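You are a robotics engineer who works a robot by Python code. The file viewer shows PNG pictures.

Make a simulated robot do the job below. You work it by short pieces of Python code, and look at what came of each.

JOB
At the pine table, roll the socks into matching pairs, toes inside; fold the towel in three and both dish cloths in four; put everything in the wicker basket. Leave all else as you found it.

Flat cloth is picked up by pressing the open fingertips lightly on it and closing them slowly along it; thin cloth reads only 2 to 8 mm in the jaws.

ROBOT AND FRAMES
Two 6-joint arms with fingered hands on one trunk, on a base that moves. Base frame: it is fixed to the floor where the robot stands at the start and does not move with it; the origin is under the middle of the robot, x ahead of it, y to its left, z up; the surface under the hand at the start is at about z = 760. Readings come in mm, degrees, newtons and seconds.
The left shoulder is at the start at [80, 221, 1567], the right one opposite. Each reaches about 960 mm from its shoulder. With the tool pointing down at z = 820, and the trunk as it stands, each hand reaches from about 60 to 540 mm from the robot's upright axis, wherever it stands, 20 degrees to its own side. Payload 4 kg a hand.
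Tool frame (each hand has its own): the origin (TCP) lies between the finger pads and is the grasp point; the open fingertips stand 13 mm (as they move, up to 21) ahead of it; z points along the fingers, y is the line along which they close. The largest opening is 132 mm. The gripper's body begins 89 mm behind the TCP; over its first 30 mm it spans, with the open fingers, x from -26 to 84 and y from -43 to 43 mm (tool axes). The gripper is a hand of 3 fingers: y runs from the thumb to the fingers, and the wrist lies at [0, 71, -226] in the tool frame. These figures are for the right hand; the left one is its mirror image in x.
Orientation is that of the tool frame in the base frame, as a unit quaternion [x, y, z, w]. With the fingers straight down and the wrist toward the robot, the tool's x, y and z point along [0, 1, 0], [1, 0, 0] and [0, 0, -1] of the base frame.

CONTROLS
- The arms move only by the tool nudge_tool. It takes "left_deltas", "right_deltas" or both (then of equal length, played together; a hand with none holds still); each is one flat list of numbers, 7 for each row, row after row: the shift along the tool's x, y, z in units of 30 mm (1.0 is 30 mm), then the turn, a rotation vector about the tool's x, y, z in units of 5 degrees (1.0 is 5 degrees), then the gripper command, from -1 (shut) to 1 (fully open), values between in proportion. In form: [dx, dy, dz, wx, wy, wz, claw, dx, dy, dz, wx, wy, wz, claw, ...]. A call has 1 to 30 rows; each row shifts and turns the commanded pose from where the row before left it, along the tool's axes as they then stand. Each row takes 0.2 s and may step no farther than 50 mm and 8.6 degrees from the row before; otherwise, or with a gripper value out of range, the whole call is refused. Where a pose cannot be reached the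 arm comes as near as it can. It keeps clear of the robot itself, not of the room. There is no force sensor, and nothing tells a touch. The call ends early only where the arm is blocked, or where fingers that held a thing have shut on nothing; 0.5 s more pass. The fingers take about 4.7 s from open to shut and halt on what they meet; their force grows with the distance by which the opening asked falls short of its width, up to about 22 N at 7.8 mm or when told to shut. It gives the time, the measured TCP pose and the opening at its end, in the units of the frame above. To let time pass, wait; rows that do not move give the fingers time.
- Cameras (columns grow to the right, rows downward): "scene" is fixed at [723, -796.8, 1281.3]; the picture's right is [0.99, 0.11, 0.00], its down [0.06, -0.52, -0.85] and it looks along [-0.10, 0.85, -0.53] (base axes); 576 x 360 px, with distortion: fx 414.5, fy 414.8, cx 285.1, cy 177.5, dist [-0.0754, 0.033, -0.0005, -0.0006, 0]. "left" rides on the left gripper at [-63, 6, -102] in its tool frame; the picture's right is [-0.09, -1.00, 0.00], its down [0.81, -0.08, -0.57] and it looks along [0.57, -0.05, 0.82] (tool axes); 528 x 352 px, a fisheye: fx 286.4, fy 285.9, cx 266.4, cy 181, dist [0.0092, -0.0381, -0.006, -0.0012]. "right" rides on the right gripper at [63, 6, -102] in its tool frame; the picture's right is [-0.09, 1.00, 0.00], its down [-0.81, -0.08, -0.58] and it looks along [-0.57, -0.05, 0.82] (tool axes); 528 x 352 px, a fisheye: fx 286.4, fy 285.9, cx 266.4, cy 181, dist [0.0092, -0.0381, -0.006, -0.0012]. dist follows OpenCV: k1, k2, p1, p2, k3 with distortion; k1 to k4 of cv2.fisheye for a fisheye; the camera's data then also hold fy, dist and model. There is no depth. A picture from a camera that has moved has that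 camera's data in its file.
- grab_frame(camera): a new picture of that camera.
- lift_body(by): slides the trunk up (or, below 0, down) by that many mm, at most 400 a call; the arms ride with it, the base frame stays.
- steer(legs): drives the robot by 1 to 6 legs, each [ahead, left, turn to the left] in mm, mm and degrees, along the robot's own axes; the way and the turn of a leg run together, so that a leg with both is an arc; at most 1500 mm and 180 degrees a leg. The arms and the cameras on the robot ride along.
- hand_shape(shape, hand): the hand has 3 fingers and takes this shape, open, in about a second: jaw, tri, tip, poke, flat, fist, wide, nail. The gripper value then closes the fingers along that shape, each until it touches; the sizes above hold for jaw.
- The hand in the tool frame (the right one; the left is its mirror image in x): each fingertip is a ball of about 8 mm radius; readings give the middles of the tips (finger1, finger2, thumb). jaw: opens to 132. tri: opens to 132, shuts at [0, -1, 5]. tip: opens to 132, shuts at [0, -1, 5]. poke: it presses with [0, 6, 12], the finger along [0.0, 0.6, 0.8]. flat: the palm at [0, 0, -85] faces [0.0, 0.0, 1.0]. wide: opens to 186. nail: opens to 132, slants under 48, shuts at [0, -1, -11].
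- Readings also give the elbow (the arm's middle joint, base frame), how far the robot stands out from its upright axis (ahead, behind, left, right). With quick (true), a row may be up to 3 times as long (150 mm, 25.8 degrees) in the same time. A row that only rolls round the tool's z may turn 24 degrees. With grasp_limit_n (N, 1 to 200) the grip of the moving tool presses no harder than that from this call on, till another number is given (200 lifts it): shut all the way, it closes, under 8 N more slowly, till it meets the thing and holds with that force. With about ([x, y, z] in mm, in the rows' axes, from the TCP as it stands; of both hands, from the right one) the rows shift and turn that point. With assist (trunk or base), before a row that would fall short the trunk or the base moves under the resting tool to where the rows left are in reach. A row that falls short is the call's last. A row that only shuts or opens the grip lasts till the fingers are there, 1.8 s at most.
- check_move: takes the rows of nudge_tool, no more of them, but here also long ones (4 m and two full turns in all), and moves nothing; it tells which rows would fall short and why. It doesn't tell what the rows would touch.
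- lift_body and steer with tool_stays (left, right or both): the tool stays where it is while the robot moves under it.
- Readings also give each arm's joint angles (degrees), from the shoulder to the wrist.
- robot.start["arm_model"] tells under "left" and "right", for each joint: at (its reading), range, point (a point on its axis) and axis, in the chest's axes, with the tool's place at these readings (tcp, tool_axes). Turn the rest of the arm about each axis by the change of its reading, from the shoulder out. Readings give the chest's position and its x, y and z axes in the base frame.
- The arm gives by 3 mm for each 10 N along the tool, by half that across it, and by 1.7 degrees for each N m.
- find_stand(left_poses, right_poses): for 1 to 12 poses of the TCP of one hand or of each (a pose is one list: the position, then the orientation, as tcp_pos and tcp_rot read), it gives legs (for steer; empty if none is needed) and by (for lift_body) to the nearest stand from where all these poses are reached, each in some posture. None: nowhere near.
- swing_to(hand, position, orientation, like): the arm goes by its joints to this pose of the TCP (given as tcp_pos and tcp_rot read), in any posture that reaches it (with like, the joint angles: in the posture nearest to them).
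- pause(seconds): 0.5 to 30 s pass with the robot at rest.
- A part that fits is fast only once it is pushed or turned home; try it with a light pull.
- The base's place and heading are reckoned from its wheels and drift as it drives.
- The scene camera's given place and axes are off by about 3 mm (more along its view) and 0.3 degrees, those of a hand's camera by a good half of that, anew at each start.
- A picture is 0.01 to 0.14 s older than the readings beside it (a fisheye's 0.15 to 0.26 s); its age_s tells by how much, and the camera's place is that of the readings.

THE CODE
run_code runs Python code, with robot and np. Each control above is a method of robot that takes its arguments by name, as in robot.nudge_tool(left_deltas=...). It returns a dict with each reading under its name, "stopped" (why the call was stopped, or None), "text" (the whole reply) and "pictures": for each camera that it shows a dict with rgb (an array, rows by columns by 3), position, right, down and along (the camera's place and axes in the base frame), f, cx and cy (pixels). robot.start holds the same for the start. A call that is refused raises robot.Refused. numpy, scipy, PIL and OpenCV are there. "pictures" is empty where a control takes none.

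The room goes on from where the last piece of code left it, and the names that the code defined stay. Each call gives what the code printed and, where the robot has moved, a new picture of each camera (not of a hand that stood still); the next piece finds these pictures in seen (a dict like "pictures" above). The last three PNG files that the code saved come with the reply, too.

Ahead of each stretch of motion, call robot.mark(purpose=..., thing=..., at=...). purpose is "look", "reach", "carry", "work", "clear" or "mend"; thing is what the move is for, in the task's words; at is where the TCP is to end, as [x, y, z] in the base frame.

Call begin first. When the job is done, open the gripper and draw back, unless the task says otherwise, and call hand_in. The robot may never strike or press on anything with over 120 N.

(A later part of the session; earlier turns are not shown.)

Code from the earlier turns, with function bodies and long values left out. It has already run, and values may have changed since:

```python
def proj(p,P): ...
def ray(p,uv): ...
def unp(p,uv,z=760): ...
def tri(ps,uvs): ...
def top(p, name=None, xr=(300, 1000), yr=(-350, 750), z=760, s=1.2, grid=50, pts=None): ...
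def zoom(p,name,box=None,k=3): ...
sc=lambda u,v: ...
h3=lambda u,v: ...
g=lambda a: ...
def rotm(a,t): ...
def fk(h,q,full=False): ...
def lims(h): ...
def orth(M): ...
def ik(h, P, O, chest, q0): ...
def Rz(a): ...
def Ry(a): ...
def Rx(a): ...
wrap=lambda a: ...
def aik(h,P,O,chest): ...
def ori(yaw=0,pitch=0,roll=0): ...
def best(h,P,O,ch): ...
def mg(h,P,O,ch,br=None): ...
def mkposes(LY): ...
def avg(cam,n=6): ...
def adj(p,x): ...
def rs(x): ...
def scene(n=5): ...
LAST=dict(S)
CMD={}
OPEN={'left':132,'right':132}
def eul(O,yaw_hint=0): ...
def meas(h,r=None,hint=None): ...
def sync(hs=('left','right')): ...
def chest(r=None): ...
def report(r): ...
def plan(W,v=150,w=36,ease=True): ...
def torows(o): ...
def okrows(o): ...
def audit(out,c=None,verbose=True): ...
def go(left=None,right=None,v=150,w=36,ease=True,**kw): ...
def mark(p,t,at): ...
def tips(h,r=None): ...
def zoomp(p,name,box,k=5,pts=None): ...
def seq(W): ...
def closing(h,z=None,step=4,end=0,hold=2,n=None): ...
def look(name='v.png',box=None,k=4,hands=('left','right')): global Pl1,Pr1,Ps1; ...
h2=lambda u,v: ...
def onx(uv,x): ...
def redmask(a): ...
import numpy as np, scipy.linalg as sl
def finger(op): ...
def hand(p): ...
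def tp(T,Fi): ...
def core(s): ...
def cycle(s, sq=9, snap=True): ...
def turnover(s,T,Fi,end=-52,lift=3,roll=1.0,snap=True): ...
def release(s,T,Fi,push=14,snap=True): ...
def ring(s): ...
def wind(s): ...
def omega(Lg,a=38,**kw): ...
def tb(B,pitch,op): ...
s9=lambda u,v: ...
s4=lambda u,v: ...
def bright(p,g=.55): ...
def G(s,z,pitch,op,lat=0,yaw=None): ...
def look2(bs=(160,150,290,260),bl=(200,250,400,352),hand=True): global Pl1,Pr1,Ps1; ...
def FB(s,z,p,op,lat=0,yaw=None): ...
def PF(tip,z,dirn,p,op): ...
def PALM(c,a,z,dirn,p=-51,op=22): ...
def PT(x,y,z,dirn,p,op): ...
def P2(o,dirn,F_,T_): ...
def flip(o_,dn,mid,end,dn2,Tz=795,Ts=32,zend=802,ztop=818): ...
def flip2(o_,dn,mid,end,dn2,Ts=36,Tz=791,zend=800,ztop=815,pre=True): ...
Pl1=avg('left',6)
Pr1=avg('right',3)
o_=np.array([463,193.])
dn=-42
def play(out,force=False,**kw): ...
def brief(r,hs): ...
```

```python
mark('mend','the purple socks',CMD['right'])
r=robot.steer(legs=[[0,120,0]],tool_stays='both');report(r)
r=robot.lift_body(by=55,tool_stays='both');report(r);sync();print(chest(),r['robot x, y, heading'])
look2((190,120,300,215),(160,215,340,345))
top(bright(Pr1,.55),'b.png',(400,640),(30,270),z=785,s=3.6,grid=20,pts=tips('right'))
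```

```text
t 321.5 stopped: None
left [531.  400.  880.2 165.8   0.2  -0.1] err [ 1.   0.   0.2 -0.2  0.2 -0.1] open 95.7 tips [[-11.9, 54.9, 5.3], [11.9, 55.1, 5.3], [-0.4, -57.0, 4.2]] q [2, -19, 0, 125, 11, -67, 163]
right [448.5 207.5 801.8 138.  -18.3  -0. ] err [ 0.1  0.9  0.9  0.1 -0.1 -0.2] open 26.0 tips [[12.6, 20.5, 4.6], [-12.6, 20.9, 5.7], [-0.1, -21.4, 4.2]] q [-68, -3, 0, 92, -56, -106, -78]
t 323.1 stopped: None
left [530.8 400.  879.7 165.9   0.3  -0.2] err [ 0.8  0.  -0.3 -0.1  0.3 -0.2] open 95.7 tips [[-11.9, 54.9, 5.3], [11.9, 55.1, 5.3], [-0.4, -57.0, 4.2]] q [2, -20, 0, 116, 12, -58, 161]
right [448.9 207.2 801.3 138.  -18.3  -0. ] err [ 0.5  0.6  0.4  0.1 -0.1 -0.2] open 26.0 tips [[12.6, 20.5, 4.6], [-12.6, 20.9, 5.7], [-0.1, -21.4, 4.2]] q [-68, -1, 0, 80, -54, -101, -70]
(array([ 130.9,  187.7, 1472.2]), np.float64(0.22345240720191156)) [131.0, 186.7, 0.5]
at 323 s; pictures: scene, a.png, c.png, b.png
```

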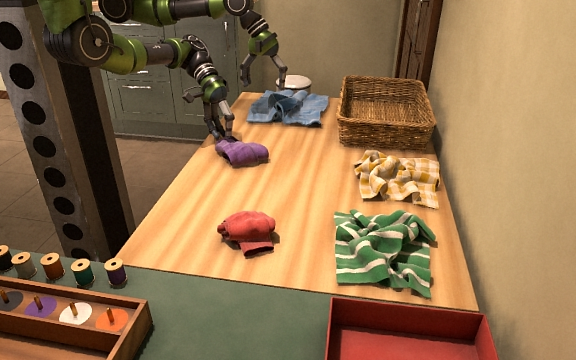

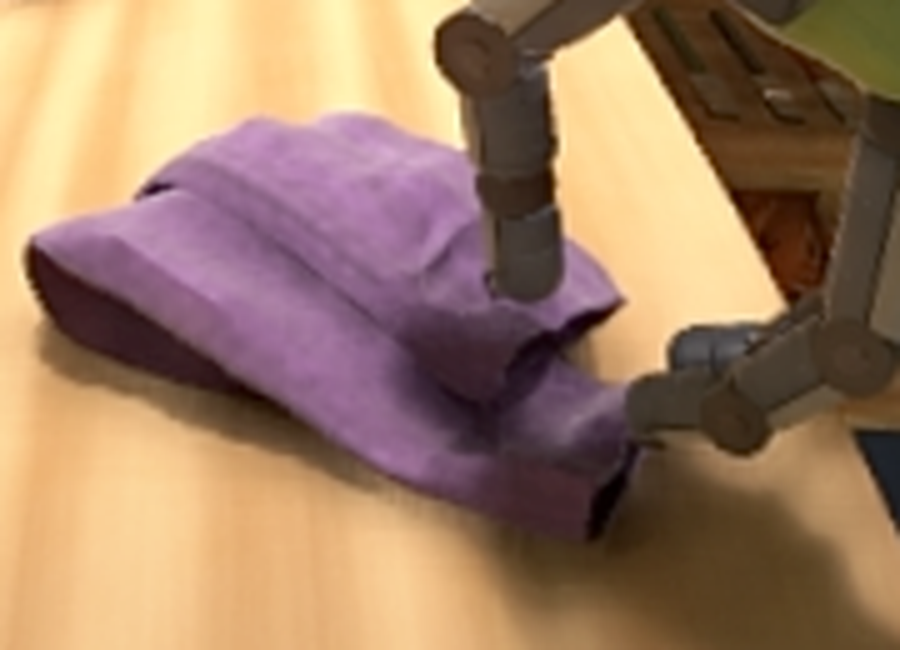

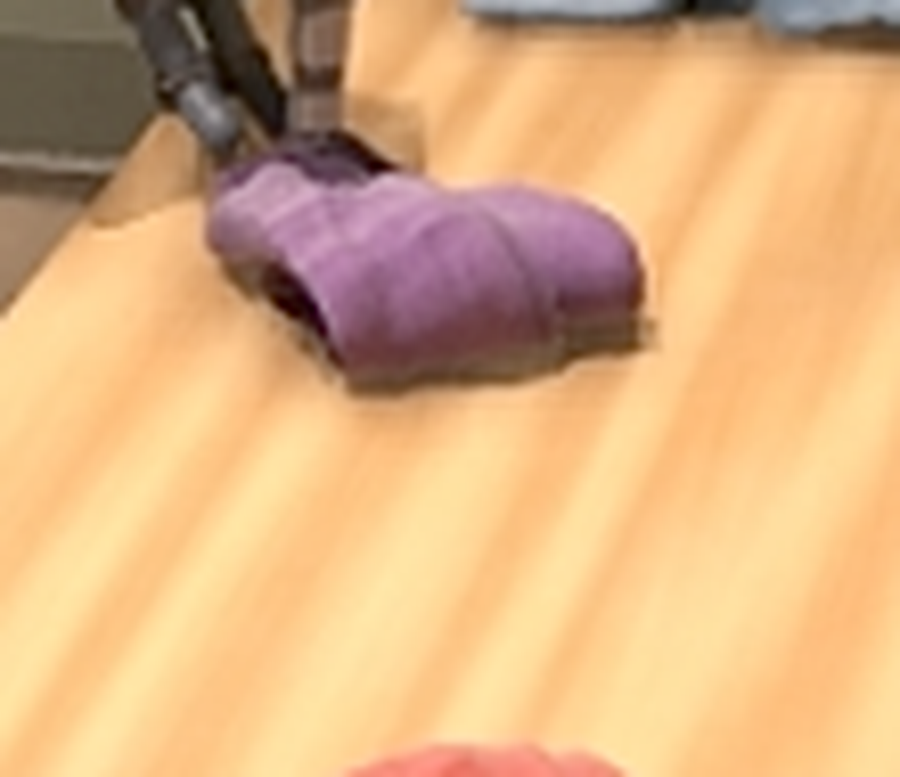

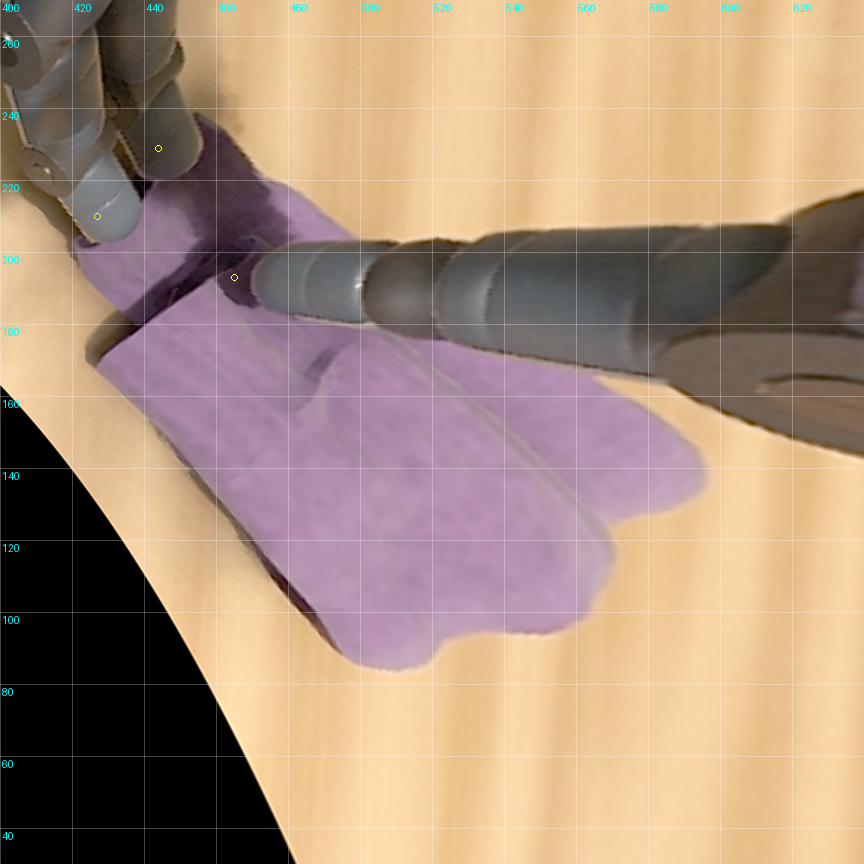

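```python
o_=np.array([465,182.]);dn=-44
mark('mend','roll the purple socks',(572,-45,790))
go(right=[P2(o_,dn,(-63,786),(-2,798)),P2(o_,dn,(-63,768.7),(0,777))],v=50,w=30)
go(right=[P2(o_,dn,(-40,768.7),(0,777)),P2(o_,dn,(-15,769),(-1,777))],v=22,w=25,grasp_limit_n=200)
go(right=[PT(474,172,825,-46,-18,0),PT(500,140,860,-54,0,0)],v=70,w=40)
look2((190,110,300,215),(160,215,340,352))
```

```text
right rows 7 min margin 15.0 at 1 max joint step 2.3 end q [-62.  -3.  82. -45. -94. -71.]
t 324.8 right [441.9 204.8 778.9 136.   -7.7  -0.1] err [ 0.   0.5  1.3  0.  -0.1 -0.1] open 46.8
right rows 11 min margin 12.0 at 11 max joint step 4.3 end q [ -70.    4.   64.  -62. -103.  -60.]
t 327.7 right [457.1 190.3 778.1 136.1 -29.8   0.2] err [-0.4  1.1  0.9  0.1 -0.   0.2] open 0.0
right rows 9 min margin 12.0 at 0 max joint step 6.2 end q [-42.  -6. 101. -40. -98. -88.]
t 330.1 right [499.8 140.3 860.6 126.2  -0.1  -0.1] err [-0.2  0.3  0.6  0.2 -0.1 -0.1] open 0.0
at 330 s; pictures: scene, right, a.png, b.png, c.png
```

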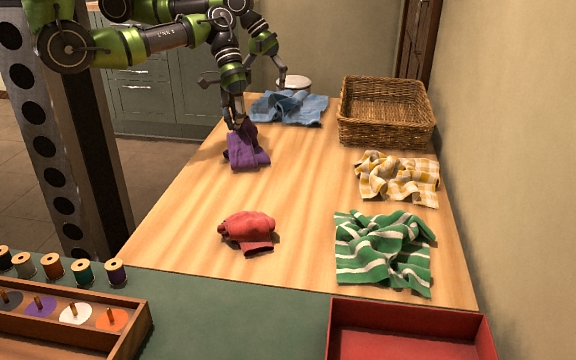

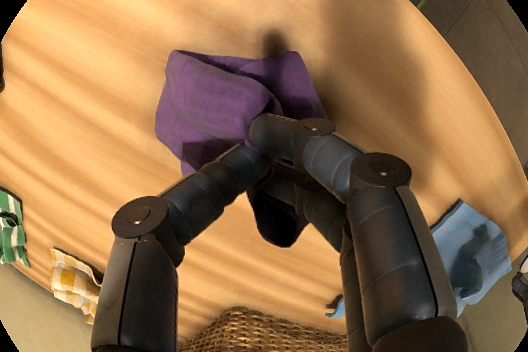

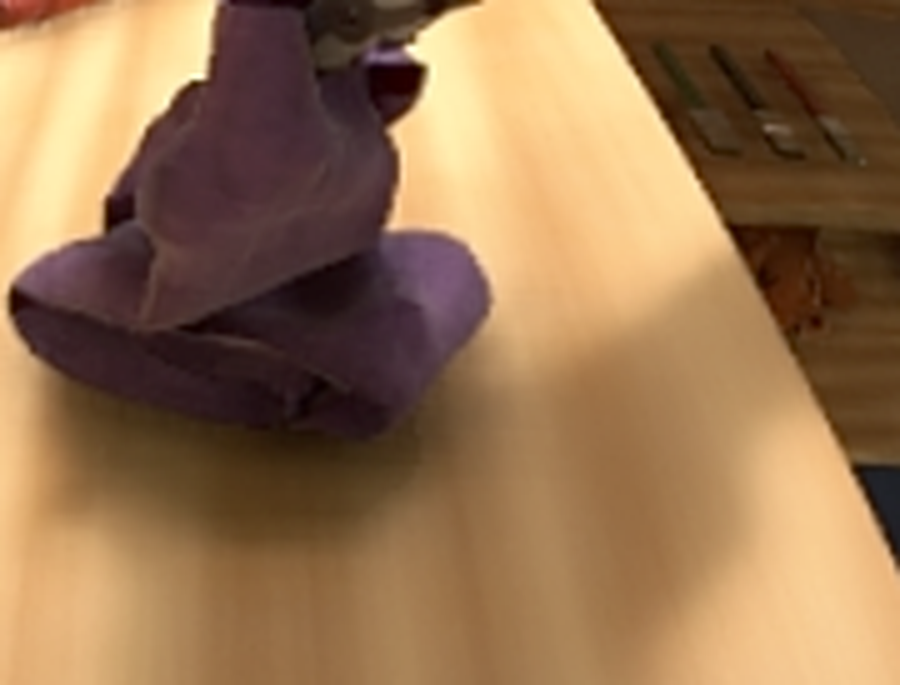

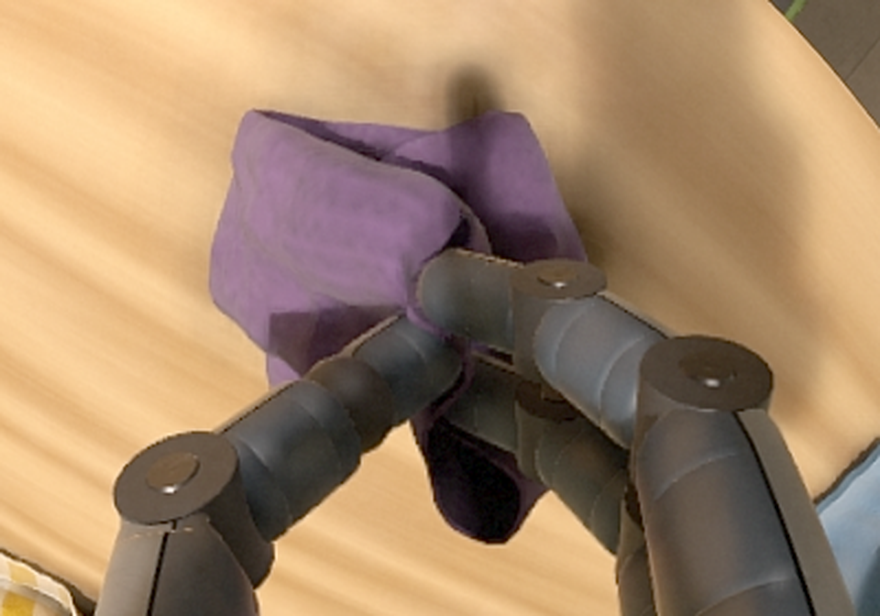

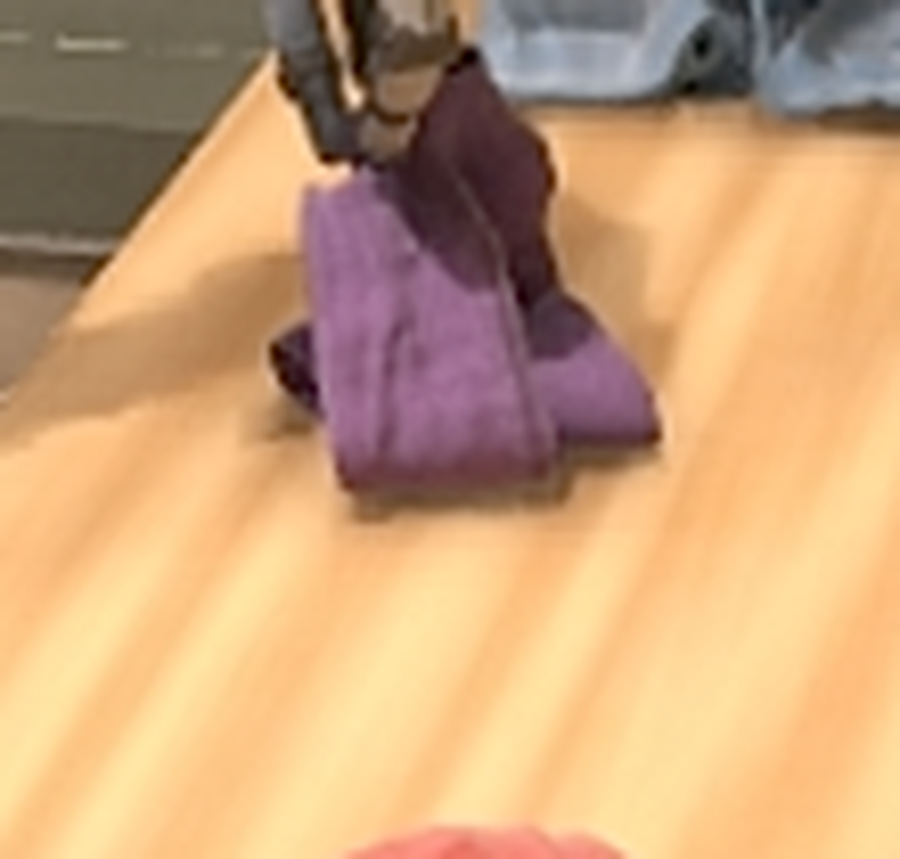

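```python
go(right=[PT(535,92,882,-68,14,0),PT(556,30,858,-78,28,0),PT(568,-22,805,-78,38,0),PT(578,-58,783,-76,40,0)],v=100,w=40)
F=tips('right')[:2,:2].mean(0)
go(right=[P2(F,-76,(0,786),(28,772)),P2(F,-76,(0,800),(34,790)),PT(560,30,850,-66,20,30)],v=100,w=40)
look2((190,120,300,215),(190,240,360,352))
top(bright(Pr1,.55),'b.png',(440,680),(-100,230),z=772,s=3,grid=20,pts=tips('right'))
```

```text
right rows 14 min margin 15.3 at 3 max joint step 6.0 end q [  16.    6.   73.   -0.  -79. -120.]
t 333.9 right [577.7 -57.8 783.8 103.7  40.2   0.1] err [-0.3  0.2  0.8 -0.3  0.2  0.1] open 0.0
right rows 11 min margin 25.9 at 11 max joint step 7.5 end q [  -9.   -4.   98.  -19.  -89. -106.]
t 336.6 right [559.4  31.  850.9 113.8  19.8   0.3] err [-0.6  1.   0.9 -0.2 -0.2  0.3] open 28.9
at 337 s; pictures: scene, right, a.png, c.png, b.png
```

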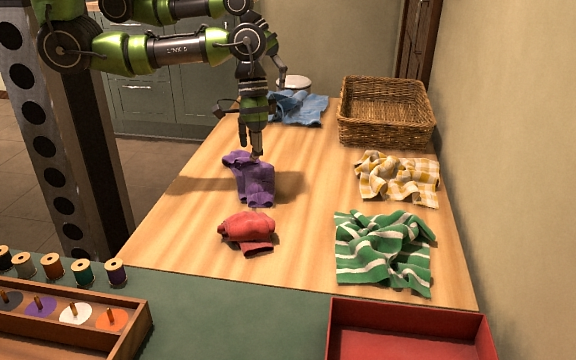

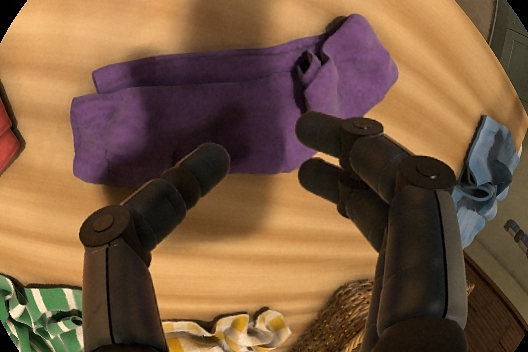

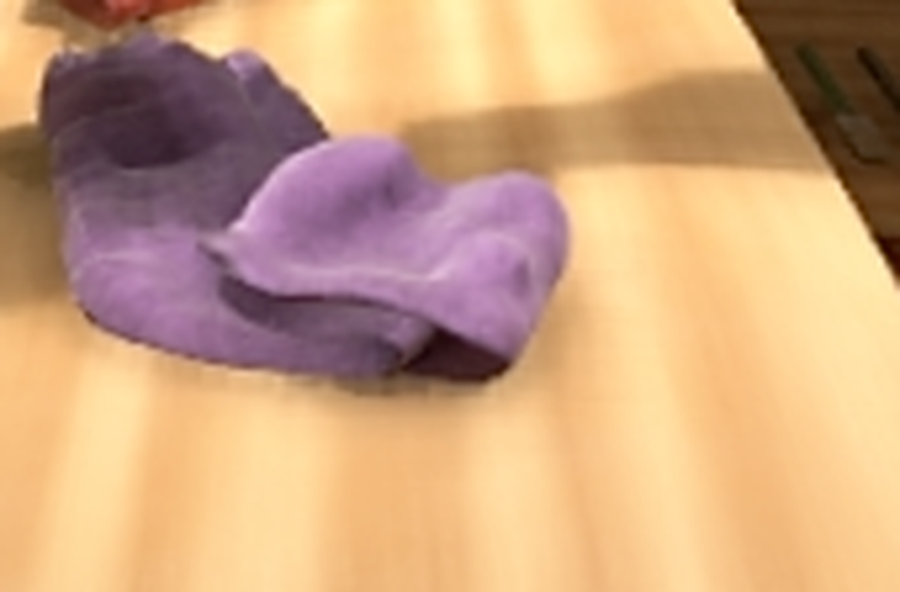

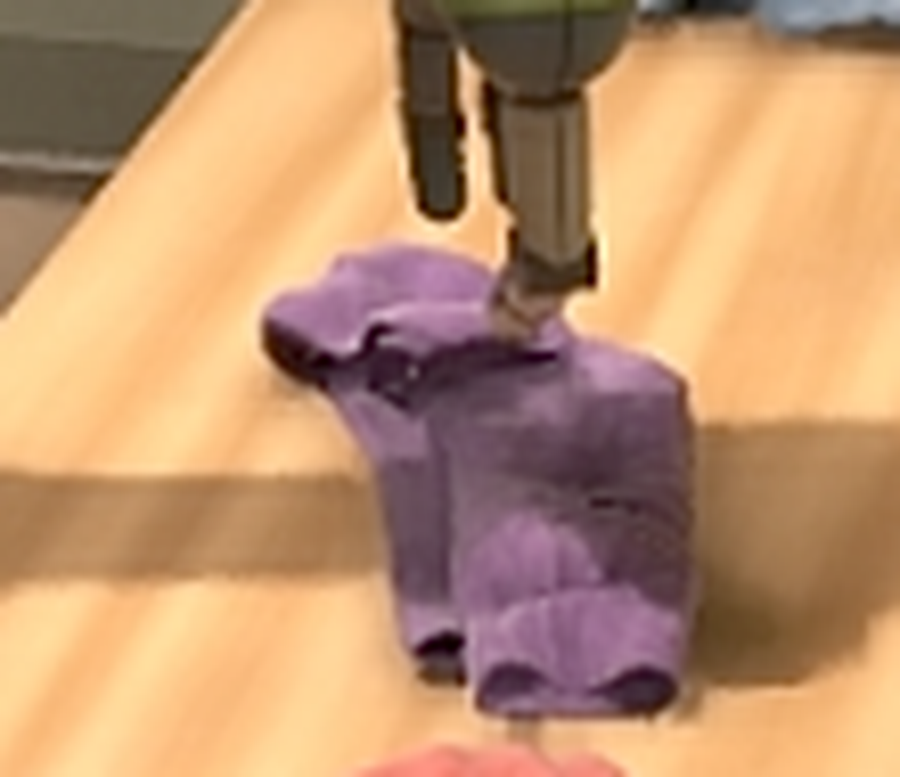

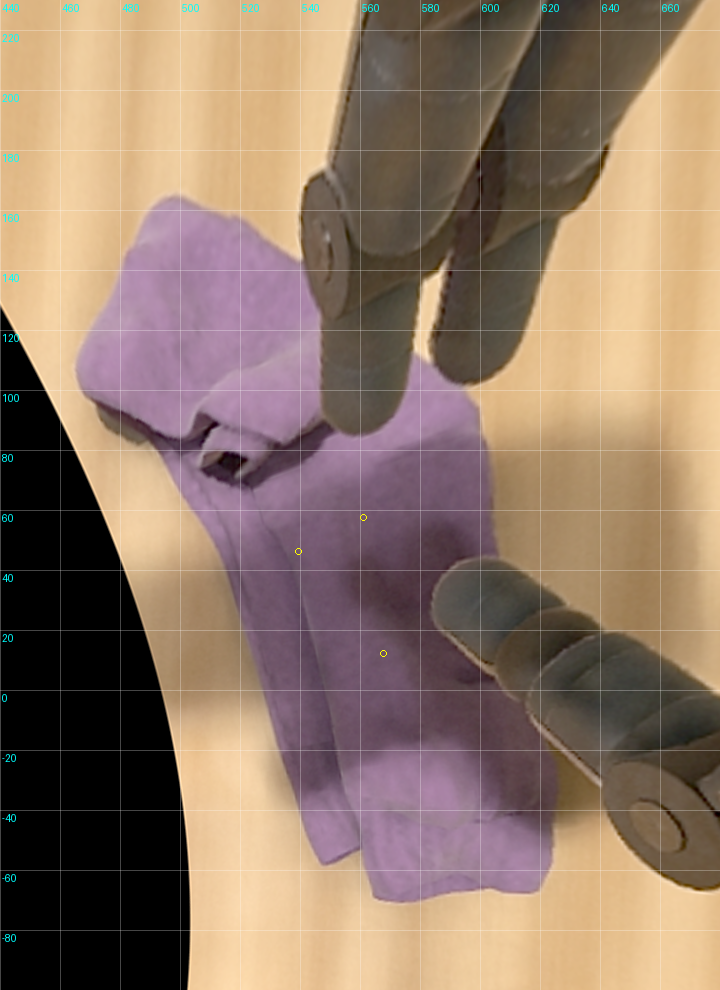

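```python
o_=np.array([481,135.]);dn=-40
d=np.array([np.cos(np.radians(dn)),np.sin(np.radians(dn))])
go(right=[P2(o_,dn,(47,815),(92,800)),P2(o_,dn,(47,790),(92,779))],v=90,w=36)
go(right=[P2(o_,dn,(47,789),(75,778.5)),P2(o_,dn,(48,789),(60,779))],v=22,w=25,grasp_limit_n=8)
print(CMD['right'])
go(right=[PT(*(o_+35*d),808,dn,35,0),PT(*(o_-5*d),803,dn,35,0),PT(*(o_-14*d),793,dn,40,0)],v=50,w=36)
look2((180,120,290,215),(170,240,340,352))
top(bright(Pl1,.7),'c.png',(400,640),(-20,230),z=772,s=3.4,grid=20,pts=tips('right'))
```

```text
right rows 7 min margin 25.9 at 0 max joint step 4.4 end q [ -23.   -5.   89.  -24.  -73. -112.]
t 338.6 right [534.6  91.3 789.8 140.1  13.6  -0.1] err [-0.5  1.7  0.6  0.1 -0.1 -0.1] open 30.4
right rows 9 min margin 35.0 at 9 max joint step 4.5 end q [ -11.    4.   77.   -0.  -80. -129.]
t 340.8 right [524.6  99.5 788.1 140.   39.9   0. ] err [-0.2  1.3  0.5 -0.   0.1  0. ] open 11.2
[524.8  98.2 787.6 140.   39.8   0.    0. ]
right rows 10 min margin 32.2 at 5 max joint step 4.0 end q [ -20.   -3.   85.   -0.  -82. -120.]
t 343.5 right [470.4 145.  793.9 140.   40.2  -0.1] err [ 0.1  1.   0.9  0.   0.2 -0.1] open 11.2
at 343 s; pictures: scene, right, a.png, b.png, c.png
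```

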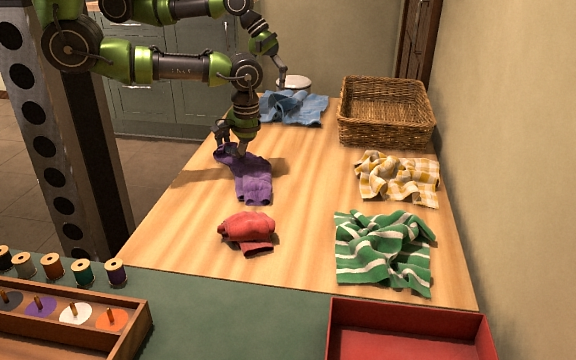

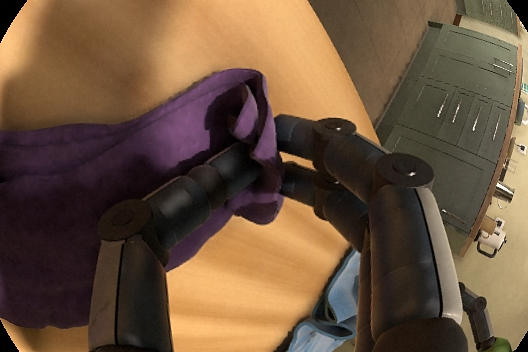

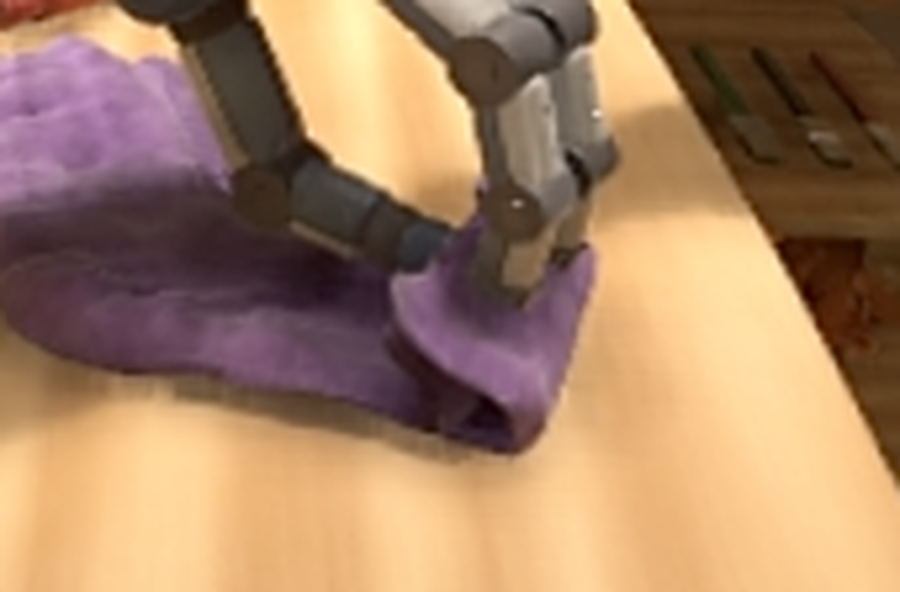

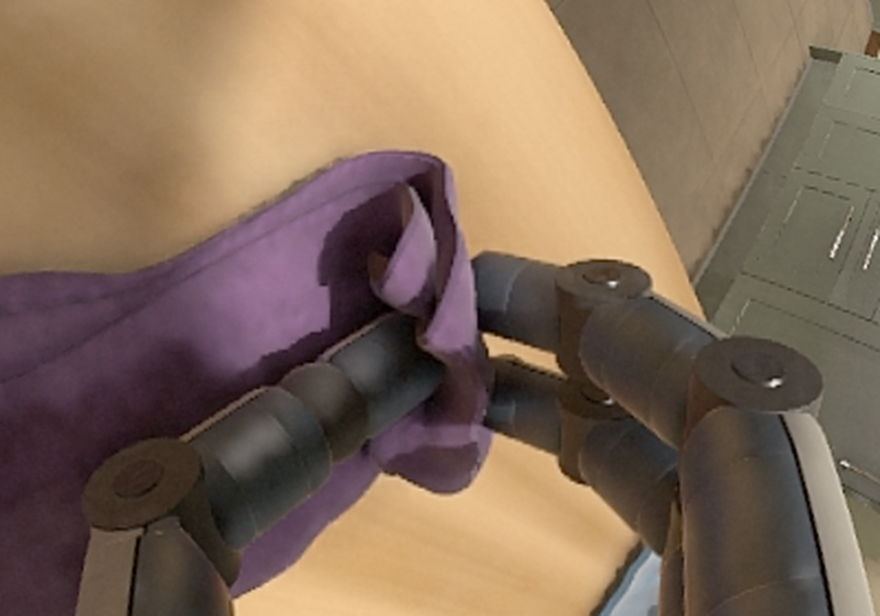

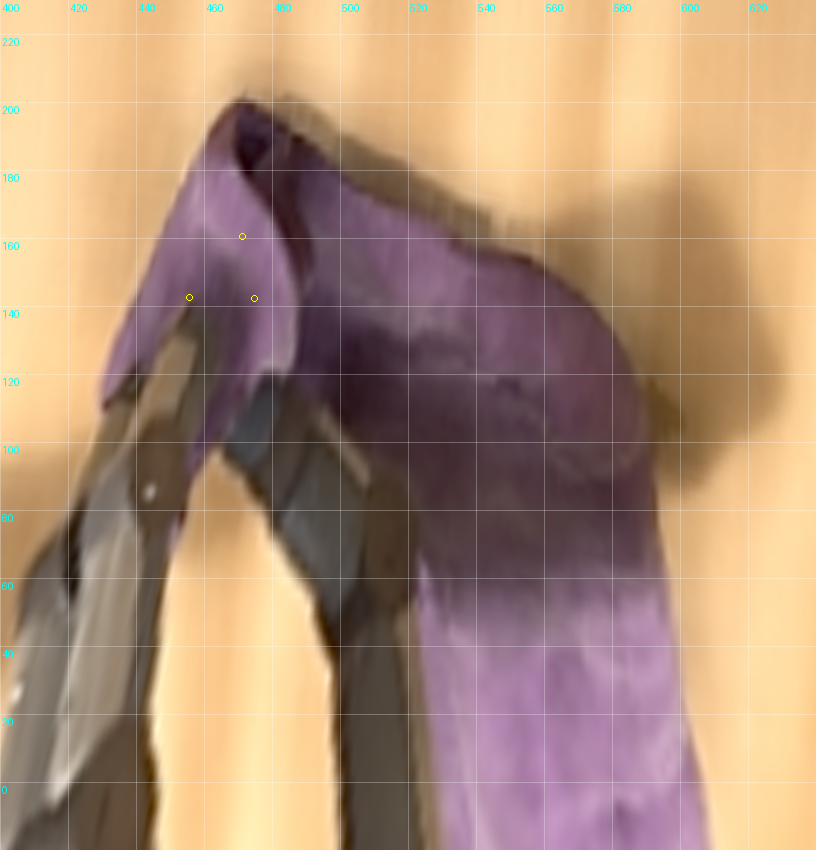

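```python
o_=np.array([451,165.]);dn=-38
d=np.array([np.cos(np.radians(dn)),np.sin(np.radians(dn))]);F=o_+18*d
mark('work','roll the purple socks',(462,156,790))
go(right=[PF(F,788,dn,22,0),PF(F,784,dn,2,2),PF(F,783,dn,-14,16),P2(o_,dn,(19,787),(50,807)),P2(o_,dn,(17,798),(40,806)),P2(o_,dn,(10,800),(36,786)),P2(o_,dn,(-15,794),(35,782))],v=70,w=40)
look2((180,120,290,215),(170,240,340,352))
top(bright(Pr1,.55),'c.png',(400,640),(-20,230),z=775,s=3.4,grid=20,pts=tips('right'));print(tips('right').round(1))
```

```text
right rows 30 min margin 17.2 at 13 max joint step 8.6 end q [-40. -10.  94. -26. -80. -98.]
t 350.4 right [460.  160.2 794.  142.   13.5  -0.3] err [ 0.2  2.   1.3 -0.   0.  -0.3] open 35.1
[[432.  167.5 795.3]
 [447.5 185.1 794.8]
 [479.9 144.9 783.9]]
at 350 s; pictures: scene, right, a.png, b.png, c.png
```

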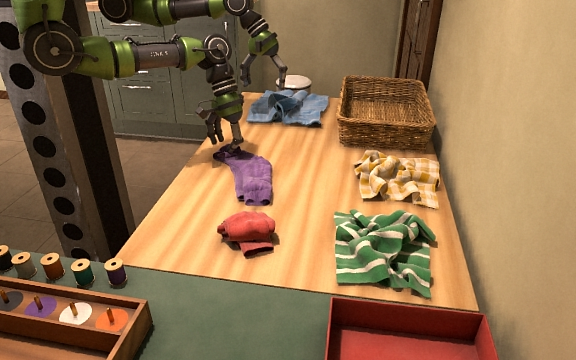

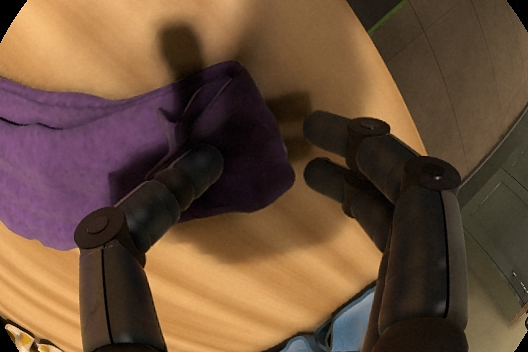

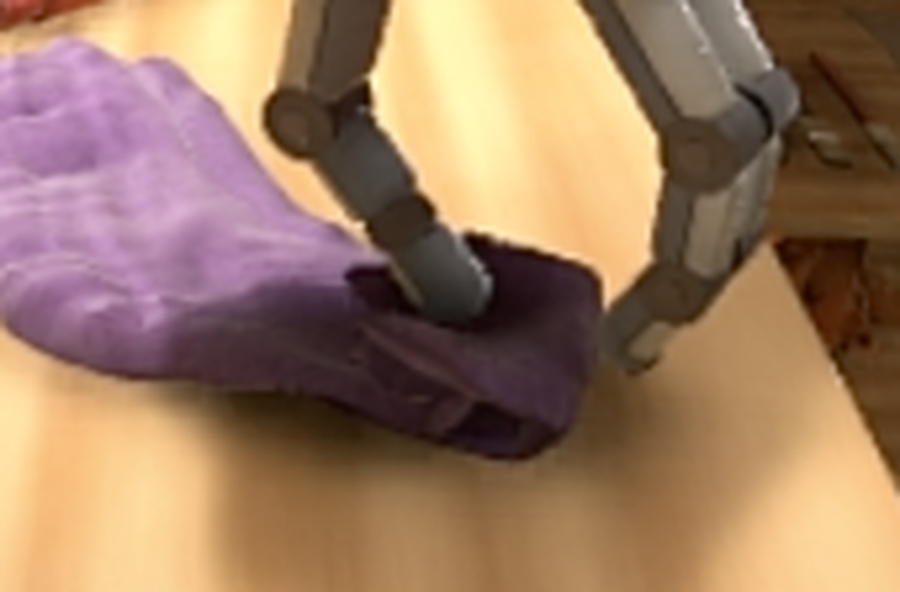

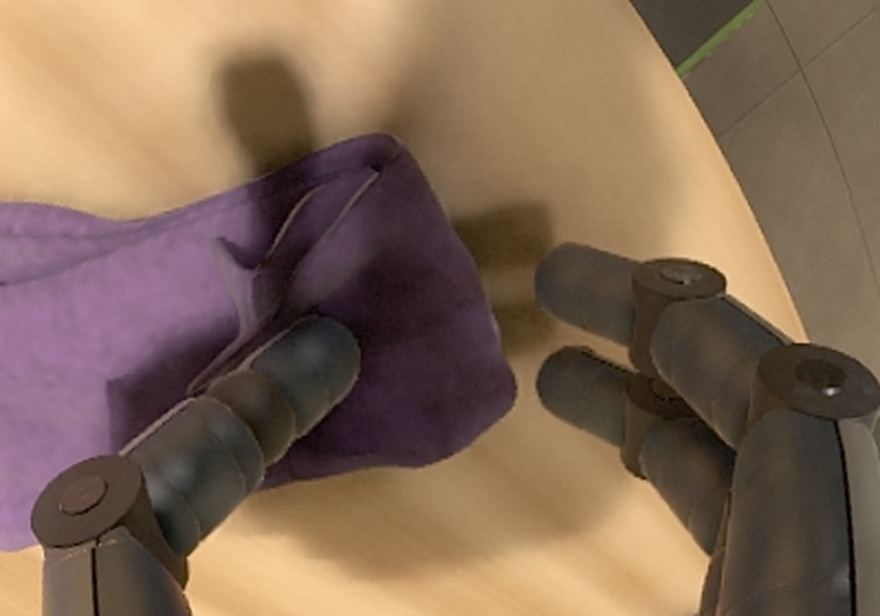

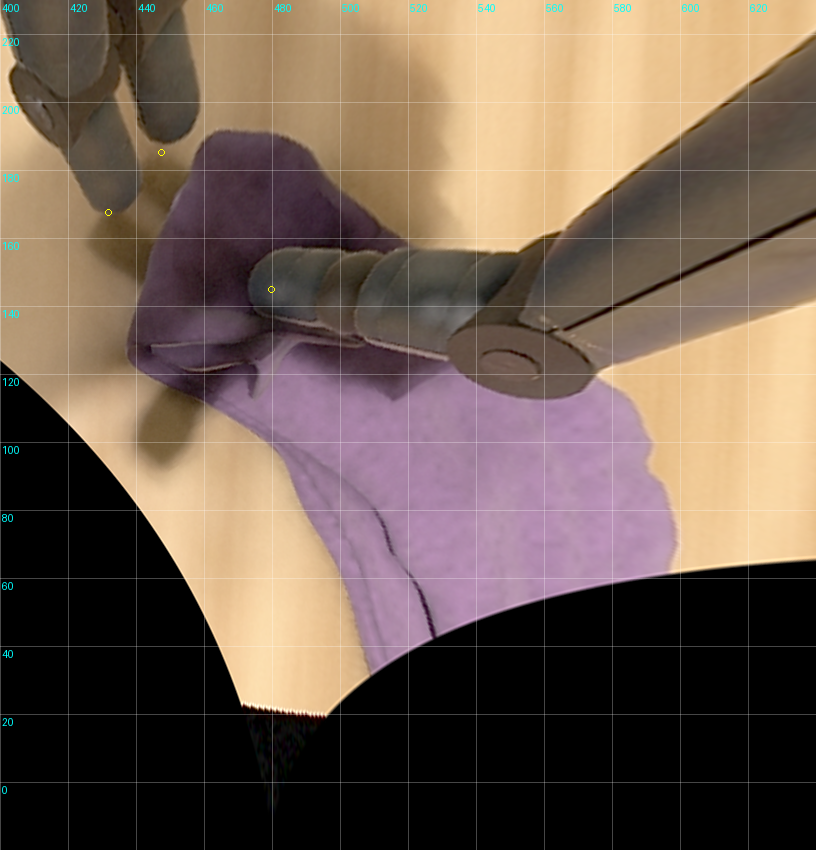

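```python
def grip(T,dn,sF,zT,close=17,lim=12):
    T=np.array(T,float)
    go(right=[P2(T,dn,(sF-2,782),(0,zT+1)),P2(T,dn,(sF,768.8),(0,zT))],v=50,w=36)
    return go(right=[P2(T,dn,((sF-close)/2,768.8),(0,zT)),P2(T,dn,(-close+5,769.5),(0,zT))],v=24,w=25,grasp_limit_n=lim)
grip((482,143),-31,-49,777.5)
look2((180,120,290,215),(170,240,340,352));print(tips('right').round(1),CMD['right'])
```

```text
right rows 5 min margin 34.3 at 5 max joint step 6.9 end q [-57. -11.  89. -51. -81. -82.]
t 351.9 right [459.8 157.3 778.7 148.9 -10.2  -0. ] err [-0.5  1.2  0.8 -0.1 -0.1 -0. ] open 33.0
right rows 8 min margin 23.2 at 8 max joint step 4.7 end q [-68.  -6.  73. -72. -92. -65.]
t 354.1 right [474.1 148.2 778.4 149.1 -33.8   0.3] err [-1.   1.1  0.5  0.1 -0.1  0.3] open 9.1
[[464.2 140.  771.9]
 [476.2 161.4 771.5]
 [479.4 144.5 781.7]] [475.1 147.1 777.9 149.  -33.7   0.   -0. ]
at 354 s; pictures: scene, right, a.png, b.png, c.png
```

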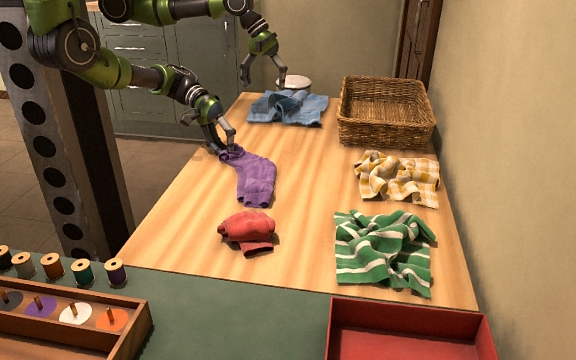

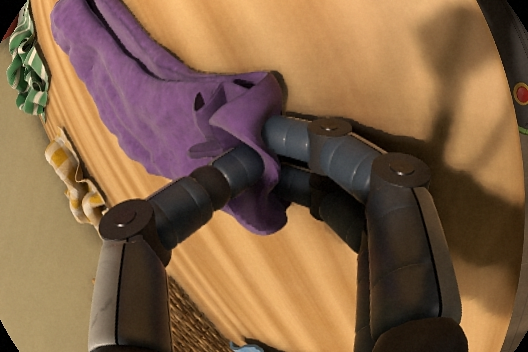

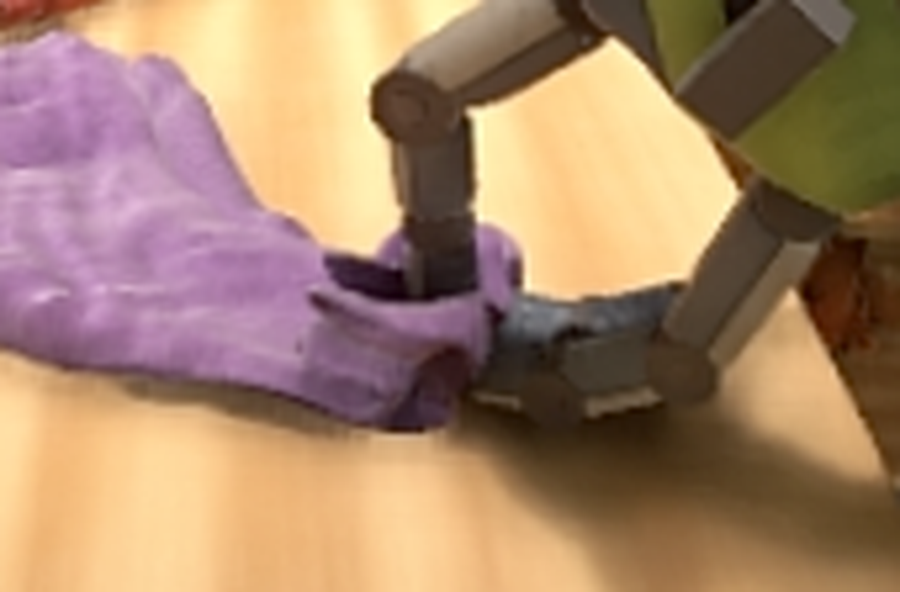

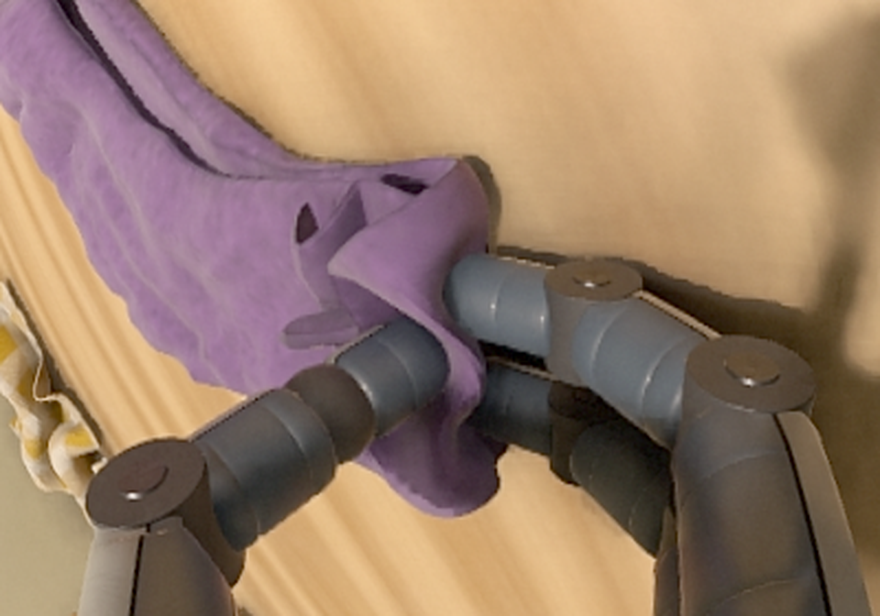

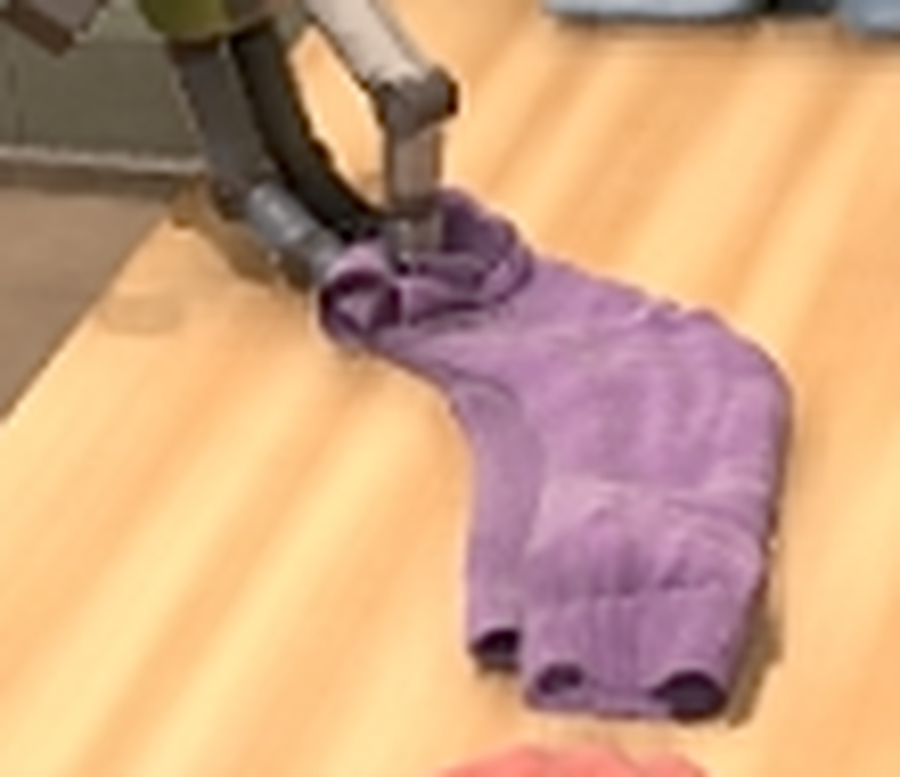

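```python
go(right=[PT(479,144,803,-32,5,0),PT(492,136,816,-34,50,0),PT(504,128,811,-36,70,0),PT(522,115,798,-40,60,0)],v=60,w=42)
look2((190,120,300,215),(200,240,370,352))
a=zoomp(bright(Pr1,.45),'c.png',(130,40,320,240),4.5);a.rotate(90,expand=True).save('c.png')
```

```text
right rows 20 min margin 23.2 at 0 max joint step 11.3 end q [  -6.   14.   57.   14.  -85. -137.]
t 358.6 right [521.1 116.3 798.7 140.   60.2   0. ] err [-0.9  1.3  0.7  0.   0.2  0. ] open 6.0
at 359 s; pictures: scene, right, a.png, b.png, c.png
```

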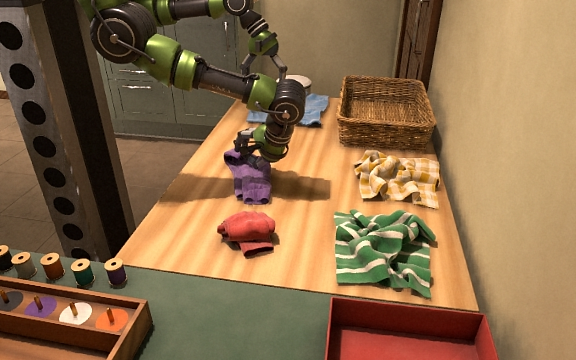

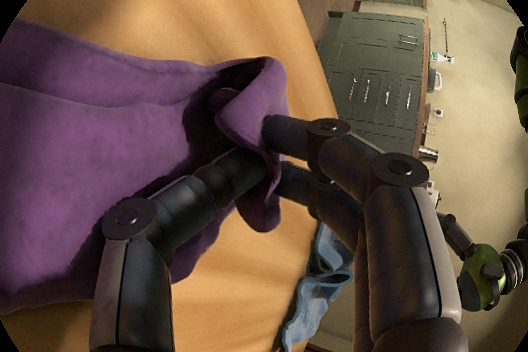

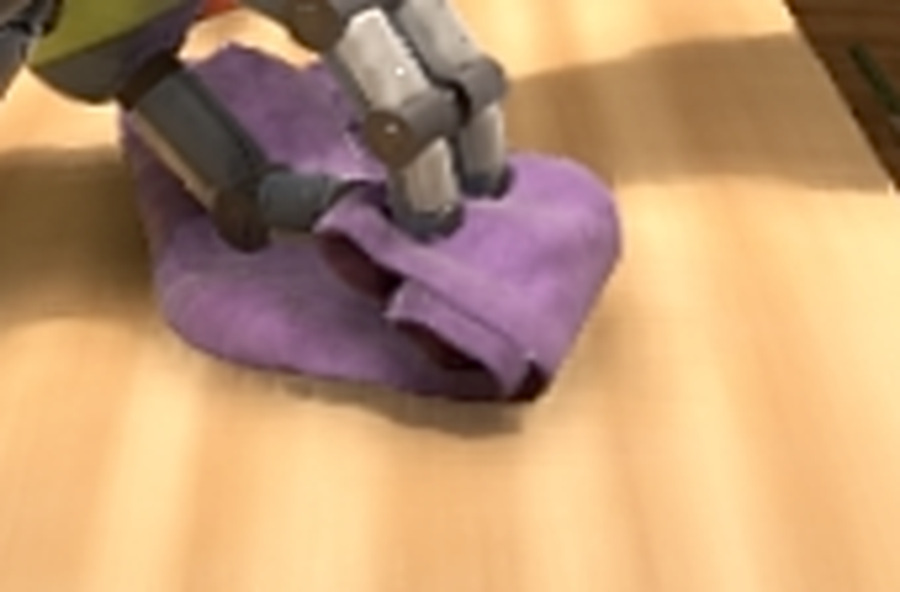

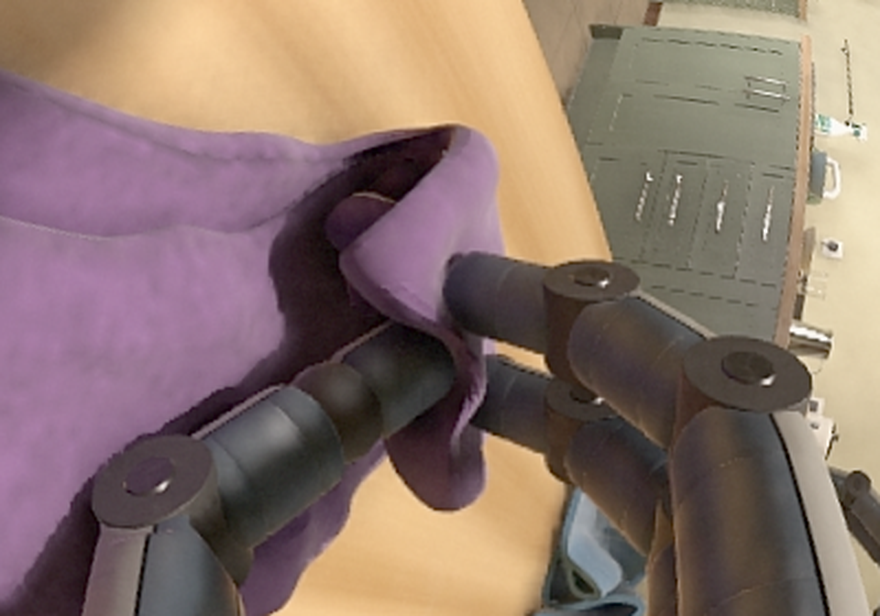

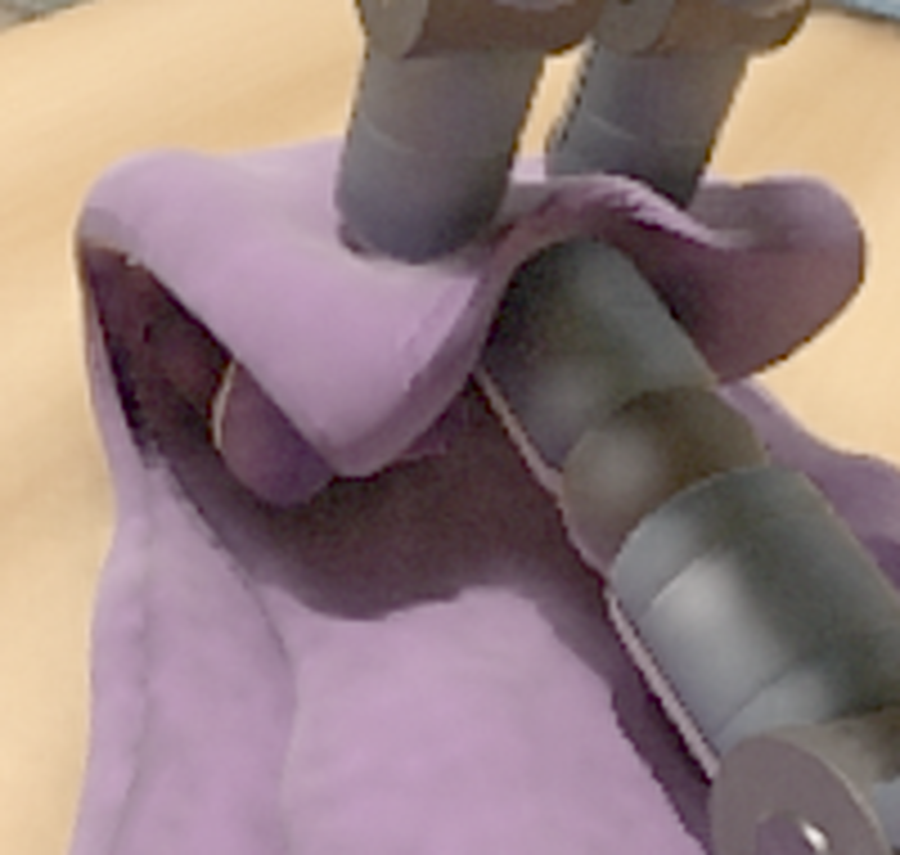

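```python
go(right=[PT(512,122,793,-39,54,0),PT(502,129,792,-37,50,0)],v=45,w=36)
look2((190,120,300,215),(190,240,360,352))
top(bright(Pl1,.7),'c.png',(420,640),(-20,210),z=772,s=3.6,grid=20,pts=tips('right'));print(tips('right').round(1))
```

```text
right rows 4 min margin 29.6 at 0 max joint step 4.9 end q [ -12.    6.   71.    8.  -84. -132.]
t 360.0 right [501.7 129.9 791.9 143.   49.9   0.1] err [-0.3  0.9 -0.1  0.  -0.1  0.1] open 6.0
[[488.1 124.7 795.8]
 [502.6 144.5 796. ]
 [504.5 127.8 786.6]]
at 360 s; pictures: scene, right, a.png, b.png, c.png
```

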